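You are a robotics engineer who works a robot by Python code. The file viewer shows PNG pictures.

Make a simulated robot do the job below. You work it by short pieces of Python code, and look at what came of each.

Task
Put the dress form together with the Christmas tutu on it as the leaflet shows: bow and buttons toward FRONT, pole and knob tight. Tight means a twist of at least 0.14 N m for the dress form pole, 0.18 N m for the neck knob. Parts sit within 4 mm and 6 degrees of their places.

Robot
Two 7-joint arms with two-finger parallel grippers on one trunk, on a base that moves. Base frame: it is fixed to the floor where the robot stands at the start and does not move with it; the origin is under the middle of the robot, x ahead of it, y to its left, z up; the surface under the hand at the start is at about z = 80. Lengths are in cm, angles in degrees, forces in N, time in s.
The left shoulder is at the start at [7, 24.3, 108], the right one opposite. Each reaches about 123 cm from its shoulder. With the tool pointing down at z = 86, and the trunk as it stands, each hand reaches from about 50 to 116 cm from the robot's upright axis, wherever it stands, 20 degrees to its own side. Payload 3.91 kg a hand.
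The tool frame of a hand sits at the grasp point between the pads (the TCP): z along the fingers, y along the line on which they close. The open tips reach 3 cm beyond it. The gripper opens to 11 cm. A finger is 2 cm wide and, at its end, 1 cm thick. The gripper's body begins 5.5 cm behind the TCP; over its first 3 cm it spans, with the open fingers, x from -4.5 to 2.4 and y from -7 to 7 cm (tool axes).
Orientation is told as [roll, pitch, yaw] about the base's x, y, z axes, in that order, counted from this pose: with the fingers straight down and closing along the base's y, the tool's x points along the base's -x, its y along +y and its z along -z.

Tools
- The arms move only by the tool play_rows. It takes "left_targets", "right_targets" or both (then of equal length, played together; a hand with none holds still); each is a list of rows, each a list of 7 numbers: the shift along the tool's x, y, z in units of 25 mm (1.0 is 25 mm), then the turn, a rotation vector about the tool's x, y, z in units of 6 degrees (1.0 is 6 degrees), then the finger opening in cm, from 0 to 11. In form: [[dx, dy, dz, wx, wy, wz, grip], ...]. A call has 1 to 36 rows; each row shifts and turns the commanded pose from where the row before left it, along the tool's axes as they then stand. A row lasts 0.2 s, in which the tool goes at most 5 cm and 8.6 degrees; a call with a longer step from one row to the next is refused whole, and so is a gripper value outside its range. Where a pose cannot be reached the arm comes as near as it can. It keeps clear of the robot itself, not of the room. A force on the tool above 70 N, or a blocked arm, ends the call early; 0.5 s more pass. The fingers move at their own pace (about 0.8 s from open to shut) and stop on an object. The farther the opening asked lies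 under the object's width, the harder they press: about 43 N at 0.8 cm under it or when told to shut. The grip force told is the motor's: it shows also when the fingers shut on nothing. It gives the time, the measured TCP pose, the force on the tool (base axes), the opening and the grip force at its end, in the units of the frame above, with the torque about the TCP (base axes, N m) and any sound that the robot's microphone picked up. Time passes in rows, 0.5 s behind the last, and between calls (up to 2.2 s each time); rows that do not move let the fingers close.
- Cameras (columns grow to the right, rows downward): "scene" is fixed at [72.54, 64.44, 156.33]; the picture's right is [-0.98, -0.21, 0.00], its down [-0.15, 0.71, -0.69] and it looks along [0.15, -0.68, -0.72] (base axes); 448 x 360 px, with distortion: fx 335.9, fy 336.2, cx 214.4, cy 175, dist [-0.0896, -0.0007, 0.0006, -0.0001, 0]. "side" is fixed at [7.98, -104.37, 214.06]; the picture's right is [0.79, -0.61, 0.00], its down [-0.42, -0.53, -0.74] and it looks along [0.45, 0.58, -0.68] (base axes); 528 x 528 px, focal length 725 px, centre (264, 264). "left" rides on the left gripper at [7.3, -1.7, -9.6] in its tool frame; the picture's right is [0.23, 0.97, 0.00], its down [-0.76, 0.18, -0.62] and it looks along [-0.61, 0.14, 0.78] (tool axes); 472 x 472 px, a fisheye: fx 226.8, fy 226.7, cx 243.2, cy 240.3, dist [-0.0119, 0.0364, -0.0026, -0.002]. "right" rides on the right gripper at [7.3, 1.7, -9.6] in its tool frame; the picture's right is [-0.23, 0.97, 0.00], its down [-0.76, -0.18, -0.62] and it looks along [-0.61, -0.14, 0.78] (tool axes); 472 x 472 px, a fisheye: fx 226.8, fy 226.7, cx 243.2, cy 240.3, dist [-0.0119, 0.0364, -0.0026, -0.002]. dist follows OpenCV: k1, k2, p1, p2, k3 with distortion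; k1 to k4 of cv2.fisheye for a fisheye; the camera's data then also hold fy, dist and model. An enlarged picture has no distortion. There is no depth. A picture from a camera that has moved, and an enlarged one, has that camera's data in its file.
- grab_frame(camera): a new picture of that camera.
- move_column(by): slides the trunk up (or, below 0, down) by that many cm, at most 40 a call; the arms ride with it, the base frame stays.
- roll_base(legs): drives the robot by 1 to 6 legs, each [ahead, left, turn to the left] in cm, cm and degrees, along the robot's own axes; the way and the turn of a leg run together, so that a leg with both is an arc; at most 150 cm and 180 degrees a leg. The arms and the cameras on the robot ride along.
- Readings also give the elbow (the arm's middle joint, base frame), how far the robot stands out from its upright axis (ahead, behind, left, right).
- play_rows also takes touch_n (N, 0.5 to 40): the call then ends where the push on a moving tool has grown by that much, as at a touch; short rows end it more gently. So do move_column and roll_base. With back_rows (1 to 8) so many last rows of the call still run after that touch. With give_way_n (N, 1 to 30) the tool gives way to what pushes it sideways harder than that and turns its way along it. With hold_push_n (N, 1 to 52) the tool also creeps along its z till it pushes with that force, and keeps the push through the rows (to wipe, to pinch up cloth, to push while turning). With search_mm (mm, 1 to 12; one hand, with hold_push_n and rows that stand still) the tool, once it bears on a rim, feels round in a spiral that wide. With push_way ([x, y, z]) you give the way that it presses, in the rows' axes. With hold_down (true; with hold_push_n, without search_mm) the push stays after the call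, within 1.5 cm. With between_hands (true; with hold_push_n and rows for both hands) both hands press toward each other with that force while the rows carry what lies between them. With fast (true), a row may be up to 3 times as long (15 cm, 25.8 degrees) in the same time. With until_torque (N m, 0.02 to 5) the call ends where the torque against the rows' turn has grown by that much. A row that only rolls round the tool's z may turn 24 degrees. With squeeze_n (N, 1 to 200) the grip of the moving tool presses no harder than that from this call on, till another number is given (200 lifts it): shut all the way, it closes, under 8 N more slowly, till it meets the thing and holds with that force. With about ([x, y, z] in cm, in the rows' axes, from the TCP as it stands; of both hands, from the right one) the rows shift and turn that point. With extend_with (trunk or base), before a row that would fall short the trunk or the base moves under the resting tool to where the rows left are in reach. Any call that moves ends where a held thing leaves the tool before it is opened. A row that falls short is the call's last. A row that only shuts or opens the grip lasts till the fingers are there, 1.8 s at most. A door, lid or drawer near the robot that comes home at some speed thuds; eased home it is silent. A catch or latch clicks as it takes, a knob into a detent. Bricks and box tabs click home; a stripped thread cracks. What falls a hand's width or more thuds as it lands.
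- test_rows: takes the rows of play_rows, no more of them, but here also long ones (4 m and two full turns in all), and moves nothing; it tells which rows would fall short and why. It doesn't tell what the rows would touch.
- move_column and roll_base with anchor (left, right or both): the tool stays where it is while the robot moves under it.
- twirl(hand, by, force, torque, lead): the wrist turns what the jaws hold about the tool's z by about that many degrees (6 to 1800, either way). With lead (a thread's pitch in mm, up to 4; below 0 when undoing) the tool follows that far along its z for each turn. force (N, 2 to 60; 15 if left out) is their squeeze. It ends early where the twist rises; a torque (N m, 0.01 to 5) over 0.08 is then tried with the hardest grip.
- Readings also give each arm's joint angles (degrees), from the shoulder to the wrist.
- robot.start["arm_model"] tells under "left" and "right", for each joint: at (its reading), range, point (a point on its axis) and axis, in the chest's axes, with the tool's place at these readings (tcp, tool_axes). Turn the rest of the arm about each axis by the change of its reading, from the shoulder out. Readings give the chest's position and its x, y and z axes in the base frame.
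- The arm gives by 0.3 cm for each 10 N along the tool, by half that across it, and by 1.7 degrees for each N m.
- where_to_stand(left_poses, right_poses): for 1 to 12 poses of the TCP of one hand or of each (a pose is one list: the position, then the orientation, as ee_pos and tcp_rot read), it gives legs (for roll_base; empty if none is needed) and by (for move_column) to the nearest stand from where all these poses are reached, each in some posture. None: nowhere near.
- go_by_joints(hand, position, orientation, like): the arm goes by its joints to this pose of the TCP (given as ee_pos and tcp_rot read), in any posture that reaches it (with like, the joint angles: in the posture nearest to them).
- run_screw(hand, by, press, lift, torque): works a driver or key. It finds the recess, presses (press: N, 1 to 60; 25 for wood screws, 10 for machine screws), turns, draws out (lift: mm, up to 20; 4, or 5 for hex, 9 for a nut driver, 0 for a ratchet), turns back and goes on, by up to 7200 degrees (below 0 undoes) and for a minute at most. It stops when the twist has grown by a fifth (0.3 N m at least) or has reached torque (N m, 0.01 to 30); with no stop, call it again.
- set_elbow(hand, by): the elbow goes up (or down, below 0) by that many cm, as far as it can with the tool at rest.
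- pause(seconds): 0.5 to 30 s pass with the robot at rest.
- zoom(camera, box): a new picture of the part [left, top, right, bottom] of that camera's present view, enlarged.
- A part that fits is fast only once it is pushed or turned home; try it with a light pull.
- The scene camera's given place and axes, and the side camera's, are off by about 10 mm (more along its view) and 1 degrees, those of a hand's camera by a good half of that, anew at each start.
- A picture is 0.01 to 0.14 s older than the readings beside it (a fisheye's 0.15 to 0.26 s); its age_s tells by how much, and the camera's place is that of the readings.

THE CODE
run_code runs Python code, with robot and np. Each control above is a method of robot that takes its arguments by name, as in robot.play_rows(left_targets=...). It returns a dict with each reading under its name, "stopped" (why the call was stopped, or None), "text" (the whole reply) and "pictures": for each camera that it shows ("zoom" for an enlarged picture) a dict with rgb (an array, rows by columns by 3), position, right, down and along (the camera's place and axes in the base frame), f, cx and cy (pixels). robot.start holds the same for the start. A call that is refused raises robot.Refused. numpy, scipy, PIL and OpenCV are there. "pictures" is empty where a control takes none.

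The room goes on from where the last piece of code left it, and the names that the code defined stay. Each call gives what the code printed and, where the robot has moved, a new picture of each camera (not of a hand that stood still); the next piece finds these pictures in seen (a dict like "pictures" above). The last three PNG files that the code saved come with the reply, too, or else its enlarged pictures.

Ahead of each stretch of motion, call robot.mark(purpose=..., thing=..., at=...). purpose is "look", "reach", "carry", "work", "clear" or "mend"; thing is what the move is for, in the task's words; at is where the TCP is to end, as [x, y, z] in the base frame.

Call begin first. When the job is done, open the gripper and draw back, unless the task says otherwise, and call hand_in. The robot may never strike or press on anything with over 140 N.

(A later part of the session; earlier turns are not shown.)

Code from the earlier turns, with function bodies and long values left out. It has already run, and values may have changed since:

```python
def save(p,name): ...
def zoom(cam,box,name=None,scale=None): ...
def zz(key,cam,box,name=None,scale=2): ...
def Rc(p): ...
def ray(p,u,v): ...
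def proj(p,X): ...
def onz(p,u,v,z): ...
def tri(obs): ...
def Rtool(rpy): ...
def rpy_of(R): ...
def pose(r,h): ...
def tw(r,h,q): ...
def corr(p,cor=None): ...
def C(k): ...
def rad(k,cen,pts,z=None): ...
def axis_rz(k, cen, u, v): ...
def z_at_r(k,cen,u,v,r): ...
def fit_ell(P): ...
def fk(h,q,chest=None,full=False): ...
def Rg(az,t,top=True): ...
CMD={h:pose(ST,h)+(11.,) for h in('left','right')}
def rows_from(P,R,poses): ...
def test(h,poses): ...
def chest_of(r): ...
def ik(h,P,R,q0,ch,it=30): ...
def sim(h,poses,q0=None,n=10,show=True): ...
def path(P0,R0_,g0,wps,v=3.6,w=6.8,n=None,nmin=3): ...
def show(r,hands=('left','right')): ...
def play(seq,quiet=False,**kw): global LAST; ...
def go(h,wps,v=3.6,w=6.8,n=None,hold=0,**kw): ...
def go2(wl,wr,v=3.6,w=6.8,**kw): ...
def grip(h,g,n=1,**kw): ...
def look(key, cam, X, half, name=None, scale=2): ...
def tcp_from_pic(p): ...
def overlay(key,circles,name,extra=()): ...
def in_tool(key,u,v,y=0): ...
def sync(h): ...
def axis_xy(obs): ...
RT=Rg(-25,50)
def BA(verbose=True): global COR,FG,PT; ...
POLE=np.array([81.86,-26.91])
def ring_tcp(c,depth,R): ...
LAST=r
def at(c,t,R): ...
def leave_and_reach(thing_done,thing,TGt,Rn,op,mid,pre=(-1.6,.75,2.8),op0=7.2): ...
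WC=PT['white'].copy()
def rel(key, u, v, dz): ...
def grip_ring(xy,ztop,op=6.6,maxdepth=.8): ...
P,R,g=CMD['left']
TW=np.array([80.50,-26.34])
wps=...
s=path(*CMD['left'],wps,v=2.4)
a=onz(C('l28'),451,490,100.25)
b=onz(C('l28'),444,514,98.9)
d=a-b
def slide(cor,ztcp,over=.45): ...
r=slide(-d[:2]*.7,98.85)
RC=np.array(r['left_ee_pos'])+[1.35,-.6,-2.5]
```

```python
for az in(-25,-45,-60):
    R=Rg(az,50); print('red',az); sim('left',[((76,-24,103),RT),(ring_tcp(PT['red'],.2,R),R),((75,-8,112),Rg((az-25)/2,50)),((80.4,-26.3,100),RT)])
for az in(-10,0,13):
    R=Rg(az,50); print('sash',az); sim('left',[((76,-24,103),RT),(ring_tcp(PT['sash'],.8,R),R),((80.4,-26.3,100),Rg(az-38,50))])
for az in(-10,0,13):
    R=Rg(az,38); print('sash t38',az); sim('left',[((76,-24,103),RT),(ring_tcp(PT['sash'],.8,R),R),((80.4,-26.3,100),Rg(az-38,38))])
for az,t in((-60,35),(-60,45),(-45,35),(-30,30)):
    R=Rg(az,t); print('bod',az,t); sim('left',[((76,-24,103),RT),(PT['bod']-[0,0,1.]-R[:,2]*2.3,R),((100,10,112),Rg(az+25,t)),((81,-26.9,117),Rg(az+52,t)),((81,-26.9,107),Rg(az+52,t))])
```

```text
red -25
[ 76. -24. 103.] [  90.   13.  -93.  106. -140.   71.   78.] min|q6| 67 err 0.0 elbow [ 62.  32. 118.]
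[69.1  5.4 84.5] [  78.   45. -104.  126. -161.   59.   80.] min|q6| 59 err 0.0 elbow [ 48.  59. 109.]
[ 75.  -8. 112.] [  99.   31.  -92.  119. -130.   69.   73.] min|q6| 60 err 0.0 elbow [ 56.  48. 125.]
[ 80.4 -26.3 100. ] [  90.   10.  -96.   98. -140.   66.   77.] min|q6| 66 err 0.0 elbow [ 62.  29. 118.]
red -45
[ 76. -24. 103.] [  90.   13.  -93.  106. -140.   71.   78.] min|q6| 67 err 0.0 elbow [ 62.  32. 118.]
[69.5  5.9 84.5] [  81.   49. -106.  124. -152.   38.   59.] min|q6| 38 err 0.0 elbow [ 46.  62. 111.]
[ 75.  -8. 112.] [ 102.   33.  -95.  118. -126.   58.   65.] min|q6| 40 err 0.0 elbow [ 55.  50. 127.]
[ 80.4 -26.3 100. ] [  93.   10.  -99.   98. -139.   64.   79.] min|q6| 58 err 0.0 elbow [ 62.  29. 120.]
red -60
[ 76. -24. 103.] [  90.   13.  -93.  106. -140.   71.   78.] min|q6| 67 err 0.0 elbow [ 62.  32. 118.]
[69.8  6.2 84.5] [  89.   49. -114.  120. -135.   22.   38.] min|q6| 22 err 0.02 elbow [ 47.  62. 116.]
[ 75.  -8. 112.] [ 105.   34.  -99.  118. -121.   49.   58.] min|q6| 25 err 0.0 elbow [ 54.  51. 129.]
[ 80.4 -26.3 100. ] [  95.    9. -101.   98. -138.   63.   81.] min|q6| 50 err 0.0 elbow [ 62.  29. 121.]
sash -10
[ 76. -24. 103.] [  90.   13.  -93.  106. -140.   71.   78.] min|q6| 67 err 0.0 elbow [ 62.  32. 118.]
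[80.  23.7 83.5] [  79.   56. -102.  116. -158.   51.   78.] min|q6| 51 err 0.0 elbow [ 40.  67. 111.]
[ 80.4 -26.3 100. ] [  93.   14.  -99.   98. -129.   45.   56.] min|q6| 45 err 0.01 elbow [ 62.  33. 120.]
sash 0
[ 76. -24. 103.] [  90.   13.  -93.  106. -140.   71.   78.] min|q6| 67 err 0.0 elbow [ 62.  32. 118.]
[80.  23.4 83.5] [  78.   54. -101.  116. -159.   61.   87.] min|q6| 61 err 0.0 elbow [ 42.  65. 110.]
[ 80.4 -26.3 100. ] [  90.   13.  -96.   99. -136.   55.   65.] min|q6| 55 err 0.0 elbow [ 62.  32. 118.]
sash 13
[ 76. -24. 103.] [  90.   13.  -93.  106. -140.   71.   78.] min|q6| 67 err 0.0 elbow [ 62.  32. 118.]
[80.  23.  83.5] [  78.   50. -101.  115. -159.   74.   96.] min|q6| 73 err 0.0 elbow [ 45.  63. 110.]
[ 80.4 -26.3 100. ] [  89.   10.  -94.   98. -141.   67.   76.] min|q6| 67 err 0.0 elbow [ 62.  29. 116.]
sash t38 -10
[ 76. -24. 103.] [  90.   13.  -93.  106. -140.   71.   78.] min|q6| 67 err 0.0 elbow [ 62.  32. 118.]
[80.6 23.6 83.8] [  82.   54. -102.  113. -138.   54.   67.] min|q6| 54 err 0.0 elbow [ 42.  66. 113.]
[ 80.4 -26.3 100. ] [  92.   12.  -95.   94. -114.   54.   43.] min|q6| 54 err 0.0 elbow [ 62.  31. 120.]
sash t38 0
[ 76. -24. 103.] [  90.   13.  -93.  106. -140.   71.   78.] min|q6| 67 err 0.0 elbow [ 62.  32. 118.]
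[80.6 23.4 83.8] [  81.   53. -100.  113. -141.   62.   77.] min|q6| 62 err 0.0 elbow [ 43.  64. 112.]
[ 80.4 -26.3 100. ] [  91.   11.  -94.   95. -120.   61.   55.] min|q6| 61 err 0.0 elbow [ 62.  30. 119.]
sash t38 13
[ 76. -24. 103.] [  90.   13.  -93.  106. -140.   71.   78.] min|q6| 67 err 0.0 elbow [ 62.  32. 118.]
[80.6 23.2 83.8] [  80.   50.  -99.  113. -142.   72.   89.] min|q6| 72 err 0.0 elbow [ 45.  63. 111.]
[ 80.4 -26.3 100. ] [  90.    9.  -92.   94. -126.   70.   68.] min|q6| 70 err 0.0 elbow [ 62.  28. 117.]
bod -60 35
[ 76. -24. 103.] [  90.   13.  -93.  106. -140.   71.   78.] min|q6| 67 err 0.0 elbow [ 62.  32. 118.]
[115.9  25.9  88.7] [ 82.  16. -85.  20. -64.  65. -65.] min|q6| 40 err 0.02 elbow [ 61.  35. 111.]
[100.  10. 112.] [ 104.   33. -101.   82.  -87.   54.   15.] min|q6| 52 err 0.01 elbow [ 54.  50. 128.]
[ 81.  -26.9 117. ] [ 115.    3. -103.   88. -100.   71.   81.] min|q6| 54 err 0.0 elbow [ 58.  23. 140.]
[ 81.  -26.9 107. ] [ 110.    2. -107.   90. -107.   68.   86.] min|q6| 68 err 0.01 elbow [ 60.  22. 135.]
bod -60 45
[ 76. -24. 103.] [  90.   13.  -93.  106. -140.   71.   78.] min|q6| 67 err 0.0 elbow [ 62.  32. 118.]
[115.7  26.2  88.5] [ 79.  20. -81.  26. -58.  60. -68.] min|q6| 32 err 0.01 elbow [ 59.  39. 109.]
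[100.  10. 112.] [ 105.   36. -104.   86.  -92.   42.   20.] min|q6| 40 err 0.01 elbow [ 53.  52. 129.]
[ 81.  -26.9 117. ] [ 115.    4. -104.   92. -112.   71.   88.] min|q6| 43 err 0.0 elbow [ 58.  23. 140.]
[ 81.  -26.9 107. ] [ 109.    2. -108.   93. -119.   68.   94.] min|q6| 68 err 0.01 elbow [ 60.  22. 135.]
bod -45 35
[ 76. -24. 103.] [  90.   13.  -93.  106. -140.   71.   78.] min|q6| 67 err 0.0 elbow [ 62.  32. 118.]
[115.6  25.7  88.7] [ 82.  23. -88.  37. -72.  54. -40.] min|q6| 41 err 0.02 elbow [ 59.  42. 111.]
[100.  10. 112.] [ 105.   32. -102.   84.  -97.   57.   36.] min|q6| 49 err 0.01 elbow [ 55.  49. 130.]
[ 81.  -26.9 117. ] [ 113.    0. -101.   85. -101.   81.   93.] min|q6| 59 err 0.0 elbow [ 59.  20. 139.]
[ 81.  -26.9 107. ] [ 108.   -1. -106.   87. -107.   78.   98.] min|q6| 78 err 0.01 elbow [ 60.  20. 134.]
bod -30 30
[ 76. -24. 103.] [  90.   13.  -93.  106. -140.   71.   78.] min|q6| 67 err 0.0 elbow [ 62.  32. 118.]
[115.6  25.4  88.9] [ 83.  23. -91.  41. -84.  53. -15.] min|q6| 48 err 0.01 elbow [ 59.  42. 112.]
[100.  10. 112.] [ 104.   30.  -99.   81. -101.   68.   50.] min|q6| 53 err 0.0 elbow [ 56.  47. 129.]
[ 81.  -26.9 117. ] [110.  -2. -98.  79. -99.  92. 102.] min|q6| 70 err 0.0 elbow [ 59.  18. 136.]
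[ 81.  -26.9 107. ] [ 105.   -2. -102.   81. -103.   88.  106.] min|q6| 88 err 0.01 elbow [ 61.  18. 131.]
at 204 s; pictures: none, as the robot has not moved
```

```python
RT=Rg(-38,50); RDC=PT['red'].copy()
def hvec(az,along,lat):
    a=np.radians(az); return along*np.array([np.cos(a),np.sin(a)])+lat*np.array([-np.sin(a),np.cos(a)])
r=leave_and_reach('white tutu tier','red tutu tier',ring_tcp(RDC,.2,RT),RT,6.9,[((72,-12,101),Rg(-30,50),7.0),((67.5,4,92),RT,6.9)],pre=(-1.2,.95,2.6))
look('l30','left',RDC,70,'a.png'); print(proj(C('l30'),RDC))
look('d30','side',RDC,35,'b.png'); print(proj(C('d30'),RDC))
look('d31','side',np.r_[POLE,96],55,'c.png')
```

```text
t 209.2 stopped: None
left pos [68.29  6.71 87.14] err [0.17 0.02 0.01] [-0.1  0.  -0.1] F [-0.4, 0.9, 0.1] T [0.02, 0.01, 0.02] open 7.05 grip 0.0 
   q [80.0, 49.7, -102.1, 127.4, -152.7, 46.8, 64.6] elbow [43.99, 63.11, 110.85]
{"left joints allow a turn about the tool's z of": [260.0, -190.0], 'robot x, y, heading': [-0.08, -0.12, -0.1], 'chest position': [1.1, -0.17, 118.16]}
[477.919 493.927]
[533.091 529.06 ]
at 209 s; pictures: scene, left, side, a.png, b.png, c.png
```

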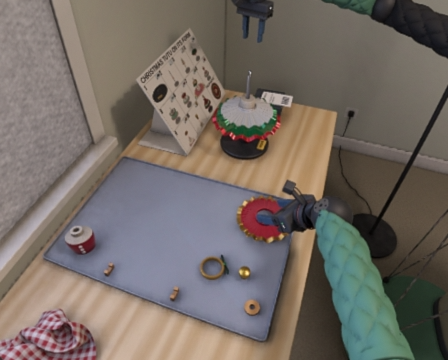

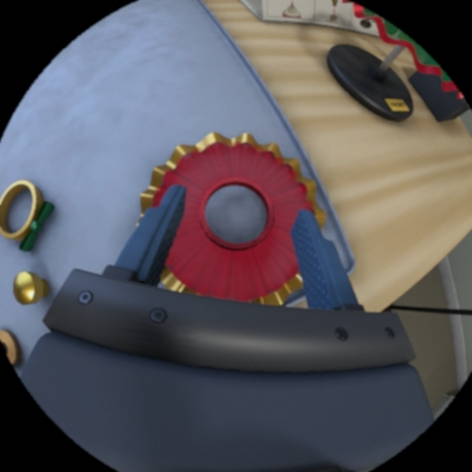

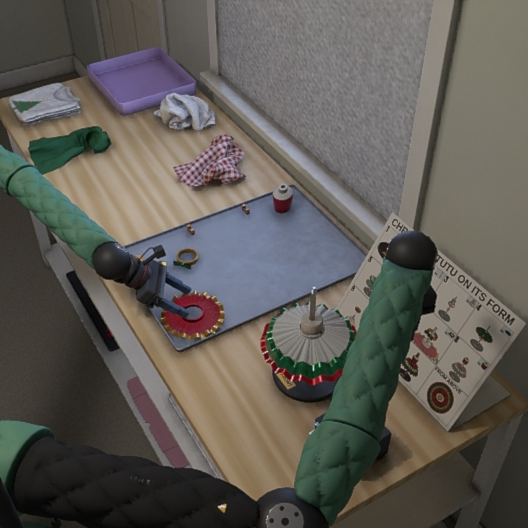

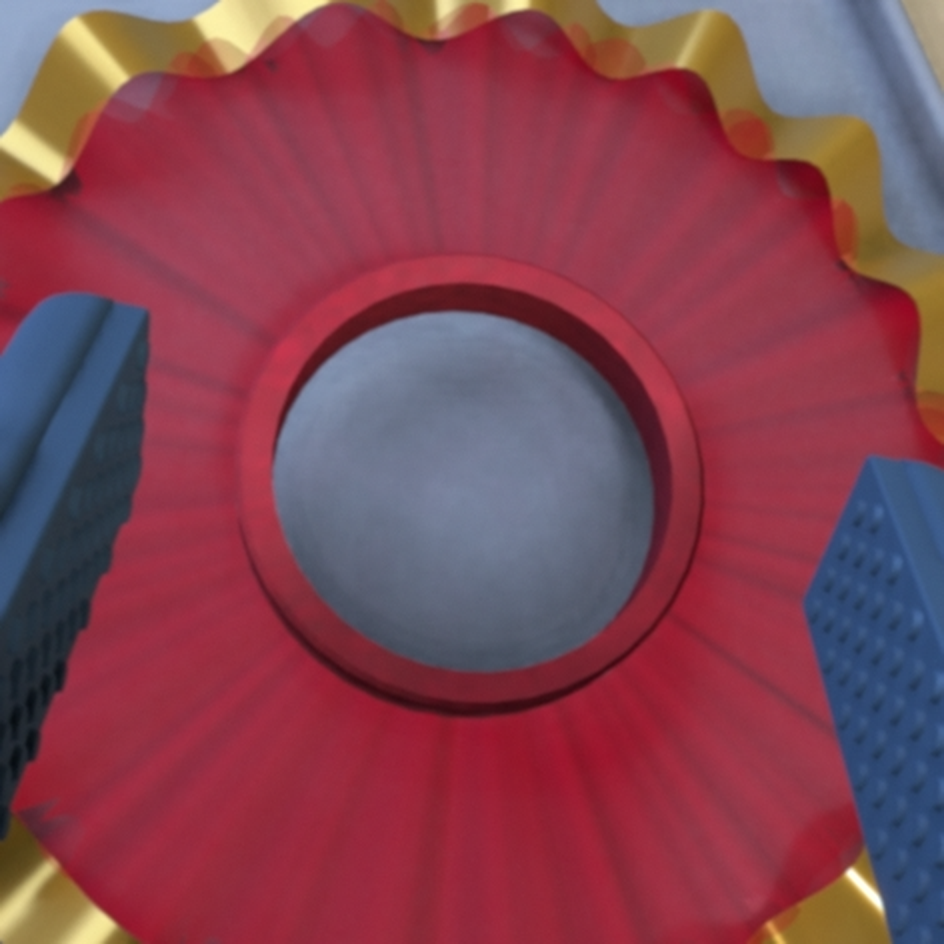

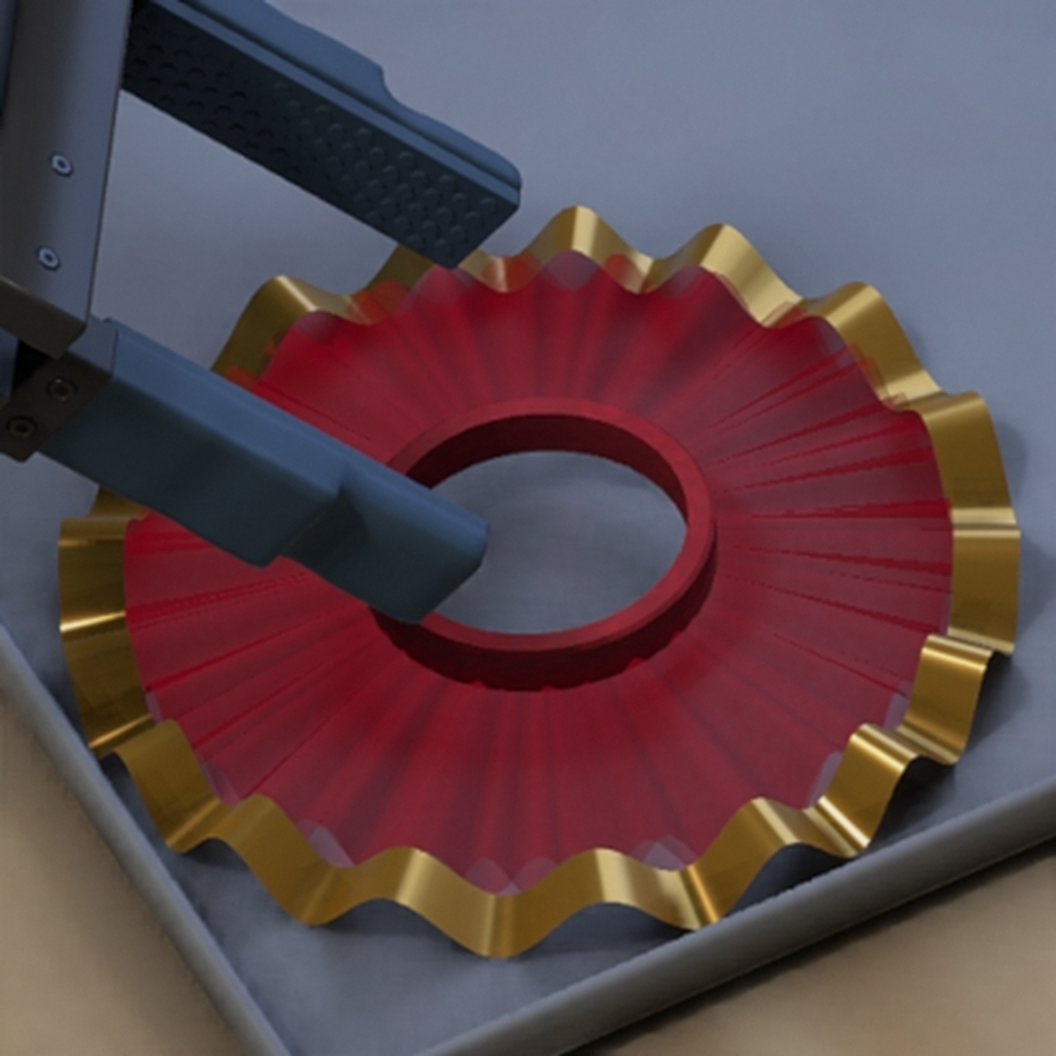

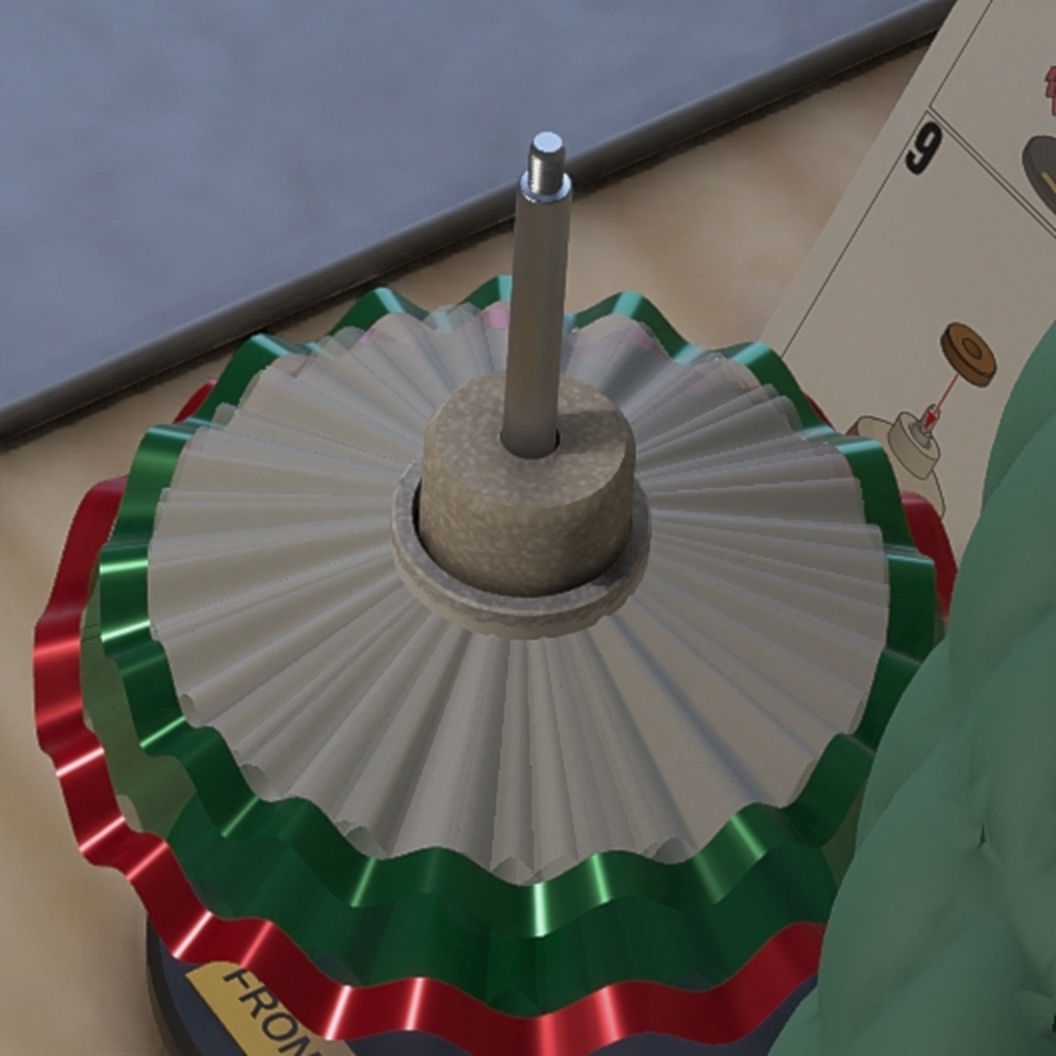

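```python
P,R=pose(LAST,'left')
w=rel('l30',472.5,478,RDC[2]-P[2]); print(w,P+w,RDC, tri([(C('l30'),472.5,478),(C('d30'),537,523)]))
xy=(P+w)[:2]-hvec(-38,1.72,.1); print(xy)
r=grip_ring(xy,RDC[2],op=6.5)
look('l32','left',RDC,75,'a.png'); look('d32','side',RDC,30,'b.png')
```

```text
[ 2.519 -1.976 -5.097] [70.809  4.734 82.043] [70.667  4.696 82.043] (array([70.809,  4.698, 82.143]), [0.05, 0.05])
[69.392  5.714]
t 212.1 stopped: stopped in row 12 (left hand): the force on the tool changed by as much as was asked; the commanded pose now lies on the row's line, as far along as the tool got
left pos [69.24  5.59 84.63] err [0. 0. 0.] [0. 0. 0.] F [0.3, 0.8, 2.0] T [0.01, -0.02, -0.02] open 6.49 grip 0.5 
   q [77.7, 47.7, -102.2, 124.7, -155.5, 46.1, 65.5] elbow [44.92, 61.73, 109.43]
{"left joints allow a turn about the tool's z of": [260.0, -190.0], 'robot x, y, heading': [-0.08, -0.12, -0.1], 'chest position': [1.09, -0.3, 118.13], 'stopped in row 12 (left hand)': "the force on the tool changed by as much as was asked; the commanded pose now lies on the row's line, as far along as the tool got"}
corner depth 0.09259352549301525
t 213.5 stopped: None
left pos [69.22  5.57 84.68] err [-0.02 -0.02  0.05] [0. 0. 0.] F [-0.8, -0.5, 1.7] T [-0.07, -0.05, 0.03] open 5.77 grip 17.0 
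   q [77.7, 47.7, -102.1, 124.8, -155.5, 46.3, 65.5] elbow [44.92, 61.73, 109.43]
{"left joints allow a turn about the tool's z of": [260.0, -190.0], 'robot x, y, heading': [-0.08, -0.12, -0.1], 'chest position': [1.08, -0.3, 118.13]}
at 214 s; pictures: scene, left, side, a.png, b.png
```

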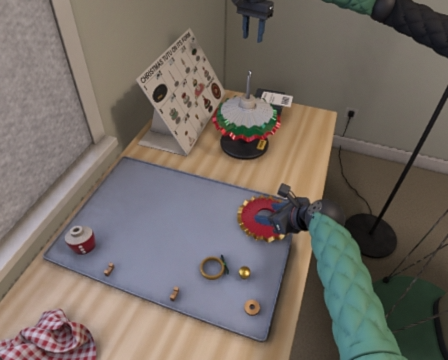

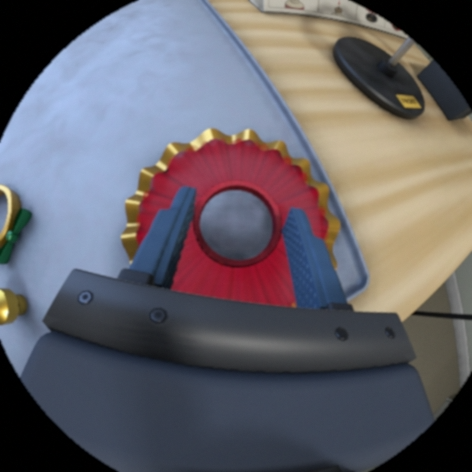

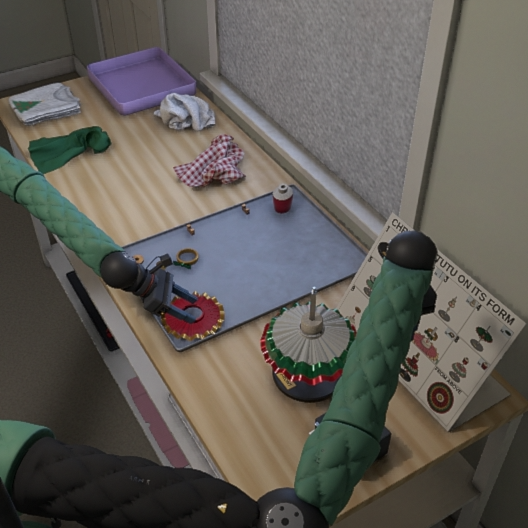

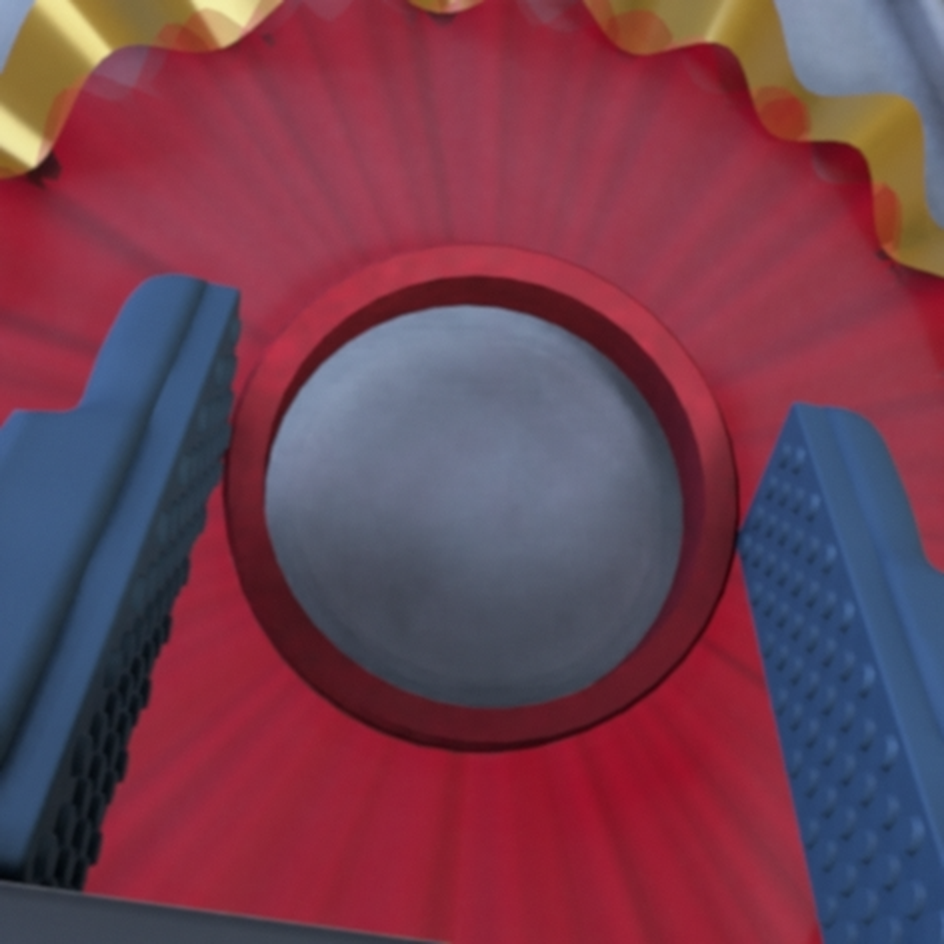

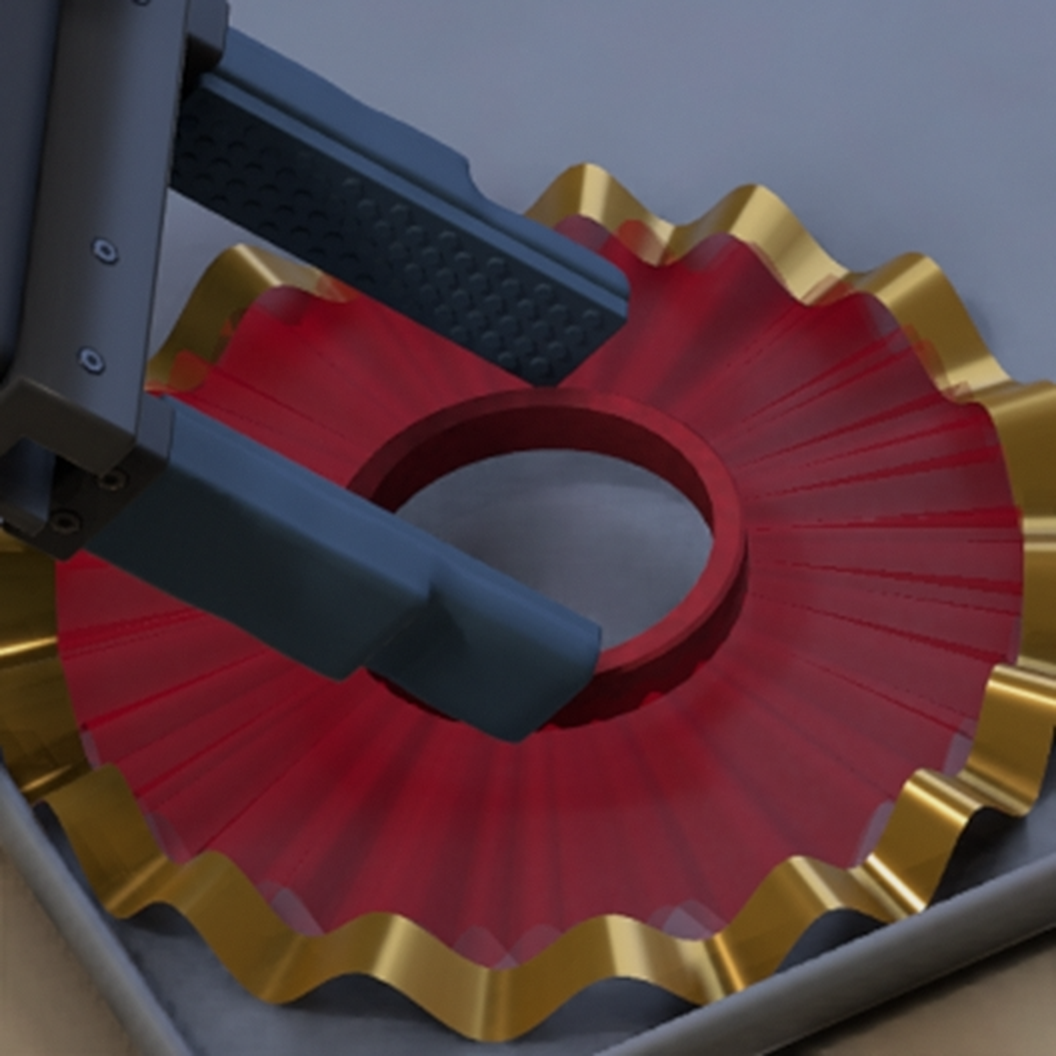

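```python
robot.mark(purpose='carry',thing='red tutu tier',at=[80.5,-25.9,99.9])
sync('left'); P,R,g=CMD['left']
r=go('left',[(P+[0,0,2.2],R,0)],v=.6,hold=1)
look('l33','left',RDC+[0,0,2],75,'a.png')
look('d33','side',RDC+[0,0,1],40,'b.png')
print(rel('l32',484,493,-2.52))
```

```text
t 215.2 stopped: None
left pos [69.27  5.57 86.84] err [ 0.05  0.   -0.04] [0.1 0.1 0.2] F [0.0, 0.0, 0.0] T [0.06, -0.02, 0.0] open 5.77 grip 17.0 
   q [79.2, 48.1, -101.3, 125.8, -152.8, 47.1, 64.4] elbow [44.99, 61.88, 110.25]
{"left joints allow a turn about the tool's z of": [260.0, -190.0], 'robot x, y, heading': [-0.08, -0.12, -0.1], 'chest position': [1.09, -0.29, 118.13]}
[ 1.376 -0.967 -2.52 ]
at 215 s; pictures: scene, left, side, a.png, b.png
```

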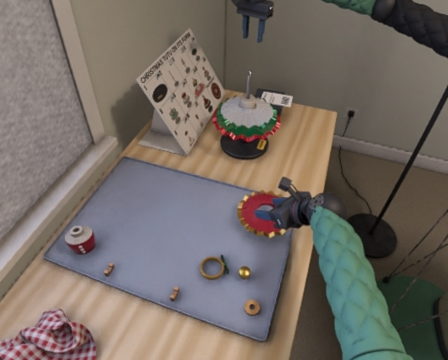

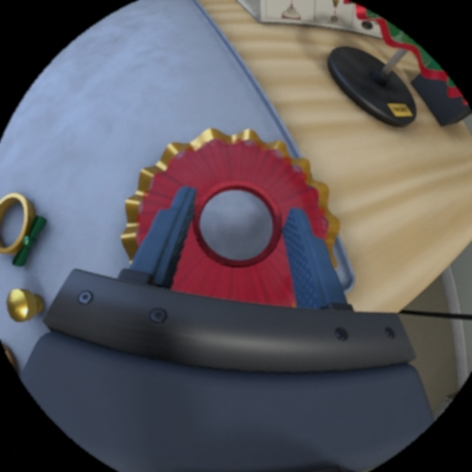

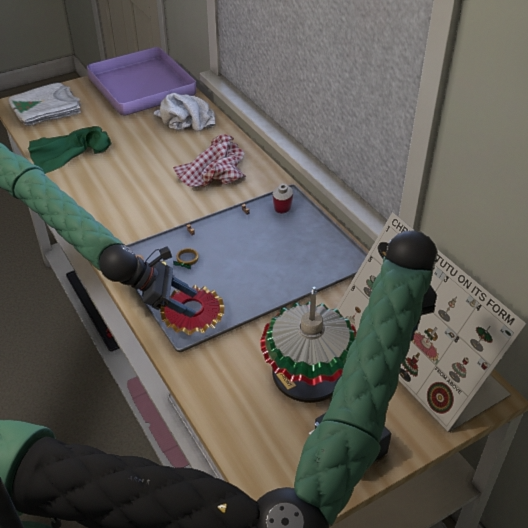

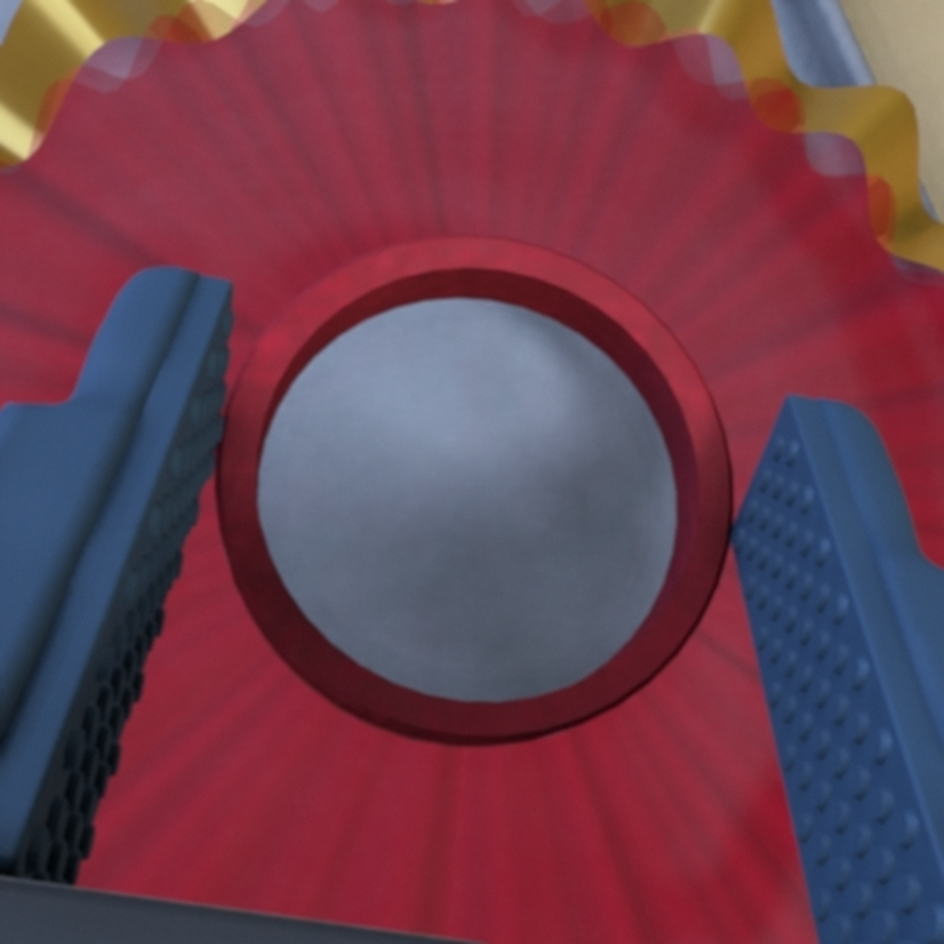

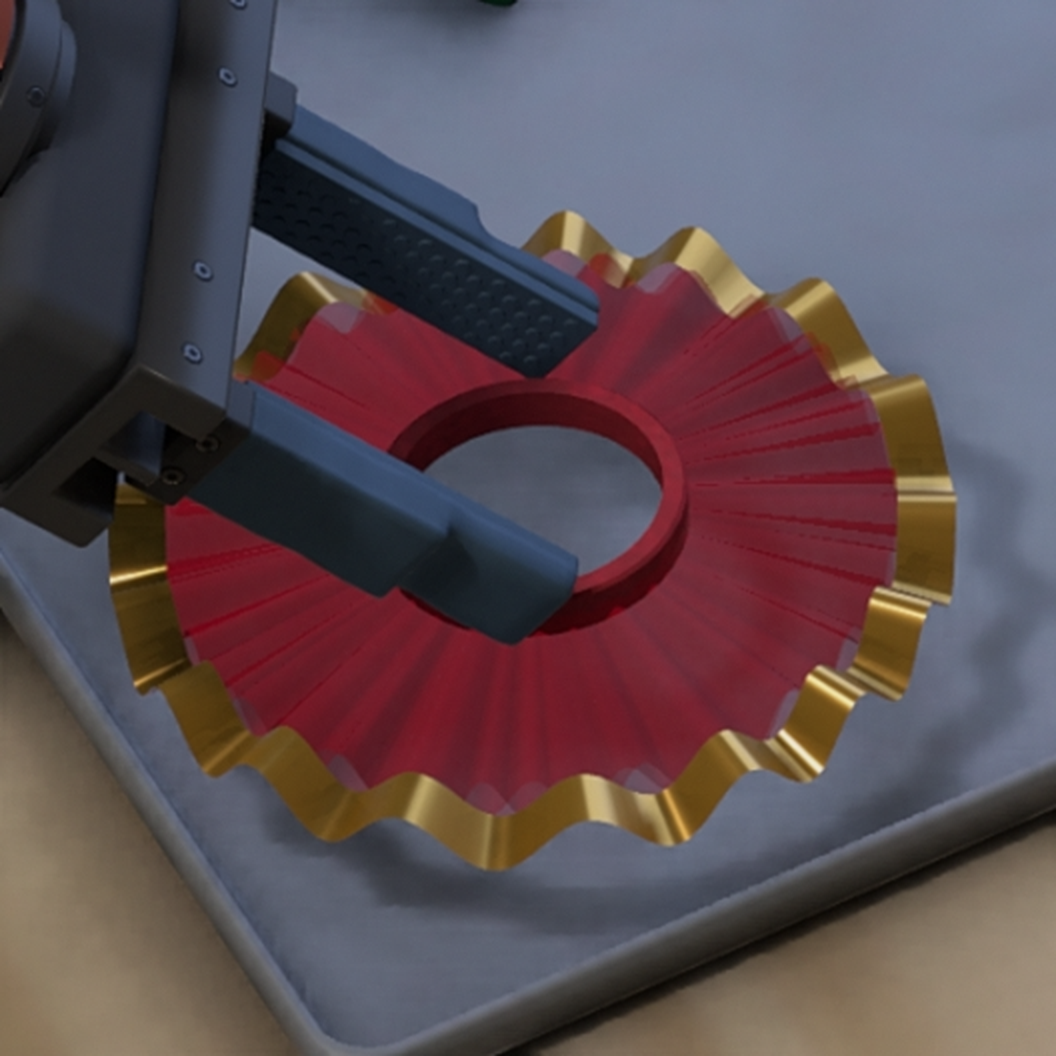

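```python
sync('left'); P,R,g=CMD['left']
TW=np.array([80.37,-25.92])
wps=[((70,4.3,96),RT,0),((73,-3.5,108.5),RT,0),((77,-14.5,114.3),RT,0),((TW[0]-.5,TW[1]+1.5,114.3),RT,0),((*TW,111),RT,0),((*TW,103.0),RT,0)]
s=path(*CMD['left'],wps,v=2.4); print(len(s))
r=play({'left':s+[s[-1]]})
RC=np.array(r['left_ee_pos'])+[1.42,-1.0,-2.5]
look('l34','left',RC,75,'a.png'); look('d34','side',RC,30,'b.png')
```

```text
28
t 222.2 stopped: None
left pos [ 80.4  -25.82 103.14] err [0.03 0.1  0.14] [-0.1  0.1  0.1] F [0.2, 0.1, 1.2] T [-0.06, 0.0, 0.03] open 5.77 grip 16.5 
   q [93.9, 13.1, -96.5, 99.3, -132.2, 54.3, 65.4] elbow [60.38, 33.02, 121.2]
{"left joints allow a turn about the tool's z of": [310.0, -160.0], 'robot x, y, heading': [-0.08, -0.12, -0.1], 'chest position': [1.2, -0.42, 117.87]}
at 222 s; pictures: scene, left, side, a.png, b.png
```

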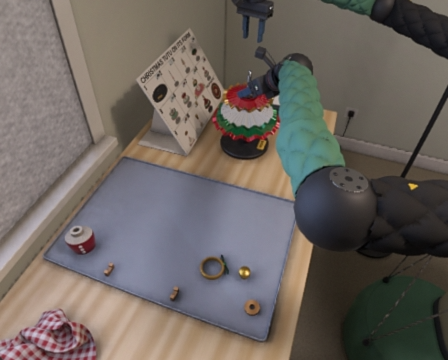

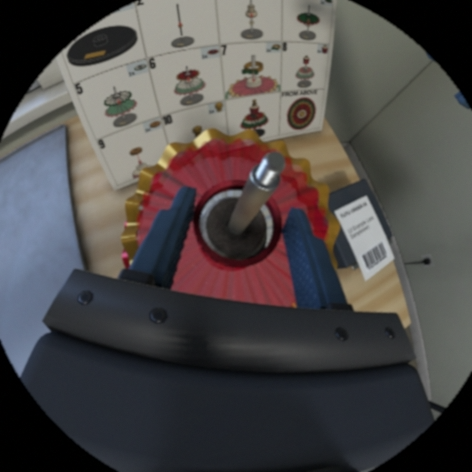

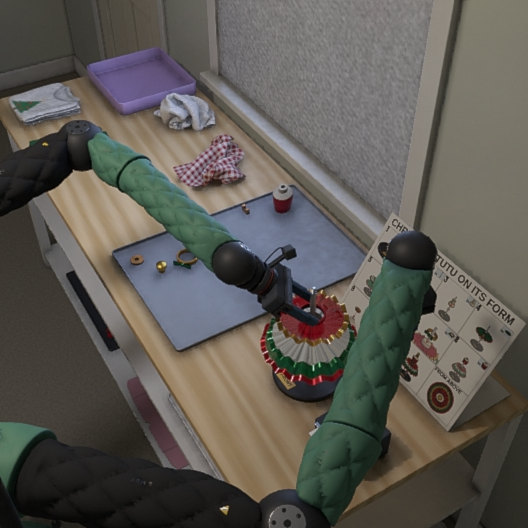

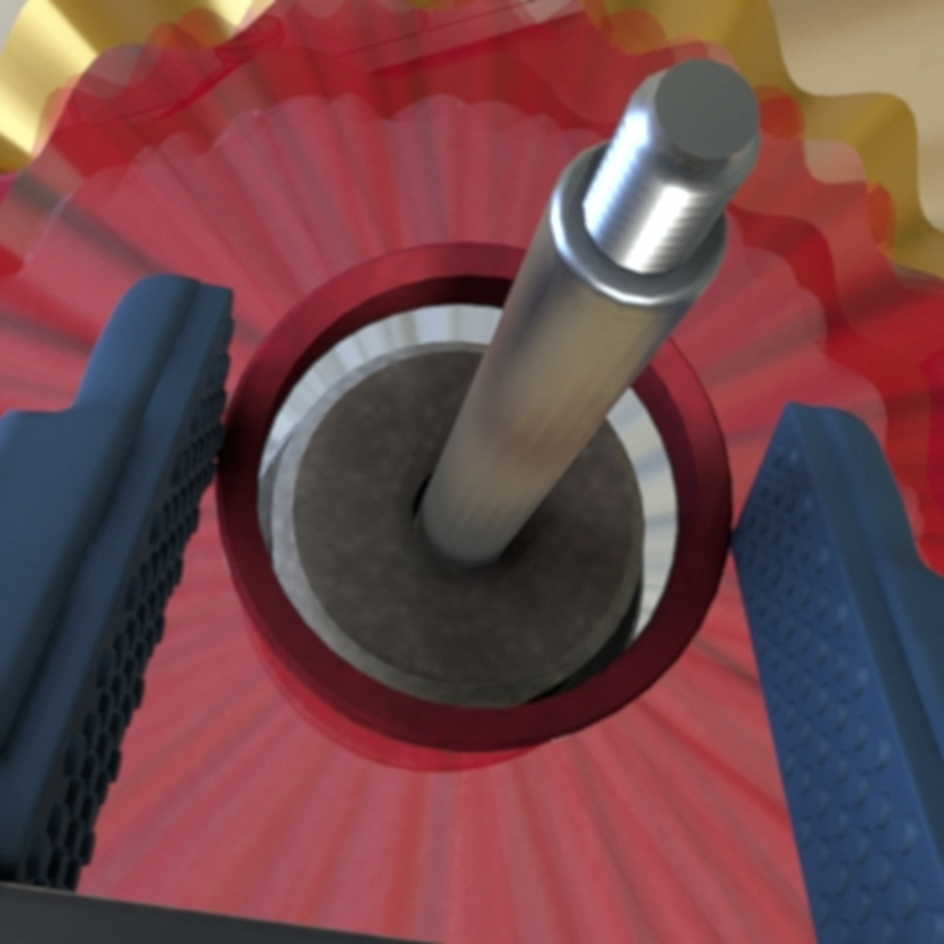

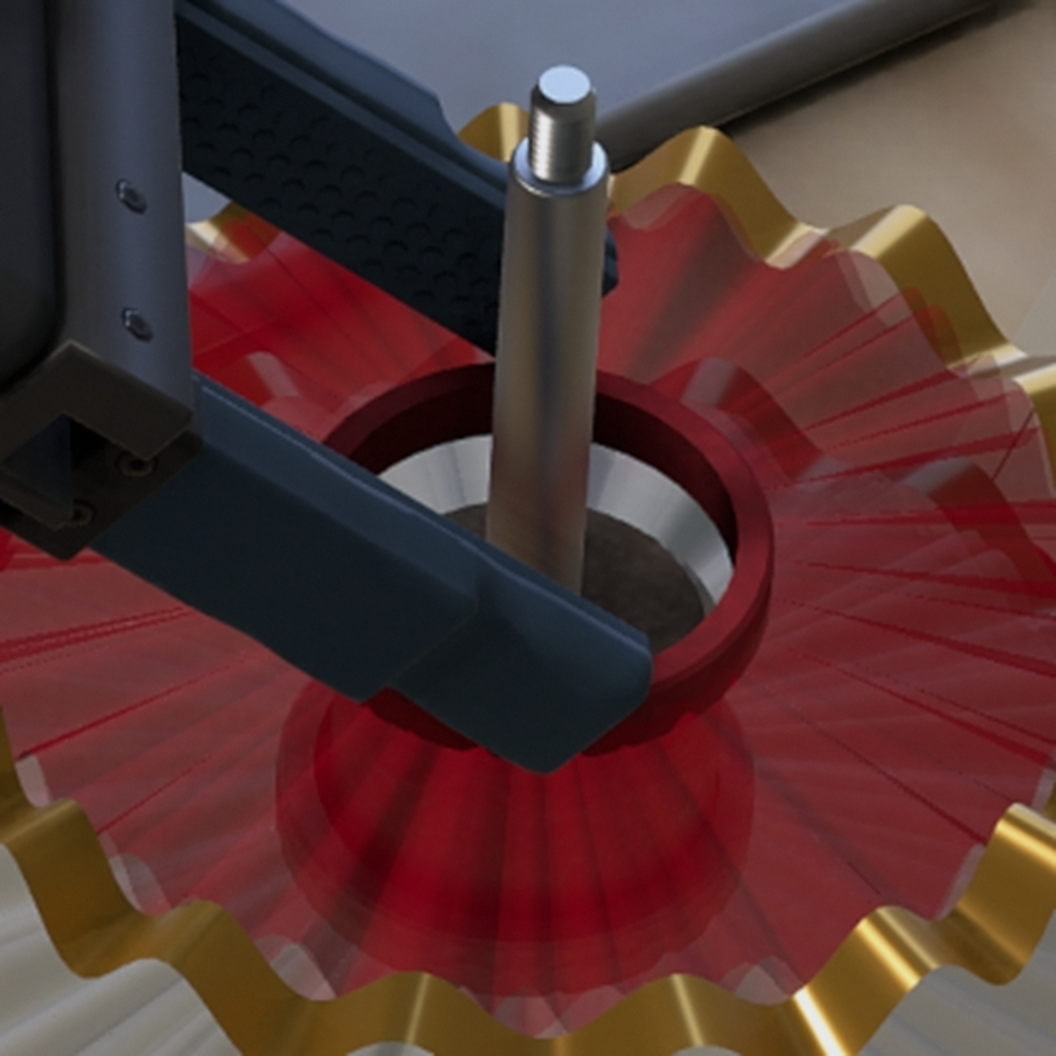

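```python
a=onz(C('l34'),475,493,100.5); b=onz(C('l34'),467,517,98.9); d=a-b; print(d)
r=slide(-d[:2]*.7,99.95)
RC=np.array(r['left_ee_pos'])+[1.42,-1.0,-2.5]
look('l35','left',RC,75,'a.png'); look('s35','scene',RC+[0,0,1],45,'c.png')
look('s36','scene',PT['sash'],22,'b.png')
```

```text
[-0.038  0.173  1.6  ]
t 223.9 stopped: stopped in row 6 (left hand): the force on the tool changed by as much as was asked; the commanded pose now lies on the row's line, as far along as the tool got
left pos [ 80.29 -26.12 102.1 ] err [0. 0. 0.] [0. 0. 0.] F [0.0, -0.2, 0.0] T [0.02, -0.01, 0.02] open 5.77 grip 17.0 
   q [93.0, 12.8, -97.0, 99.1, -133.6, 54.0, 66.0] elbow [60.61, 32.7, 120.86]
{"left joints allow a turn about the tool's z of": [310.0, -160.0], 'robot x, y, heading': [-0.08, -0.12, -0.1], 'chest position': [1.2, -0.46, 118.31], 'stopped in row 6 (left hand)': "the force on the tool changed by as much as was asked; the commanded pose now lies on the row's line, as far along as the tool got"}
at 224 s; pictures: scene, left, side, a.png, c.png, b.png
```

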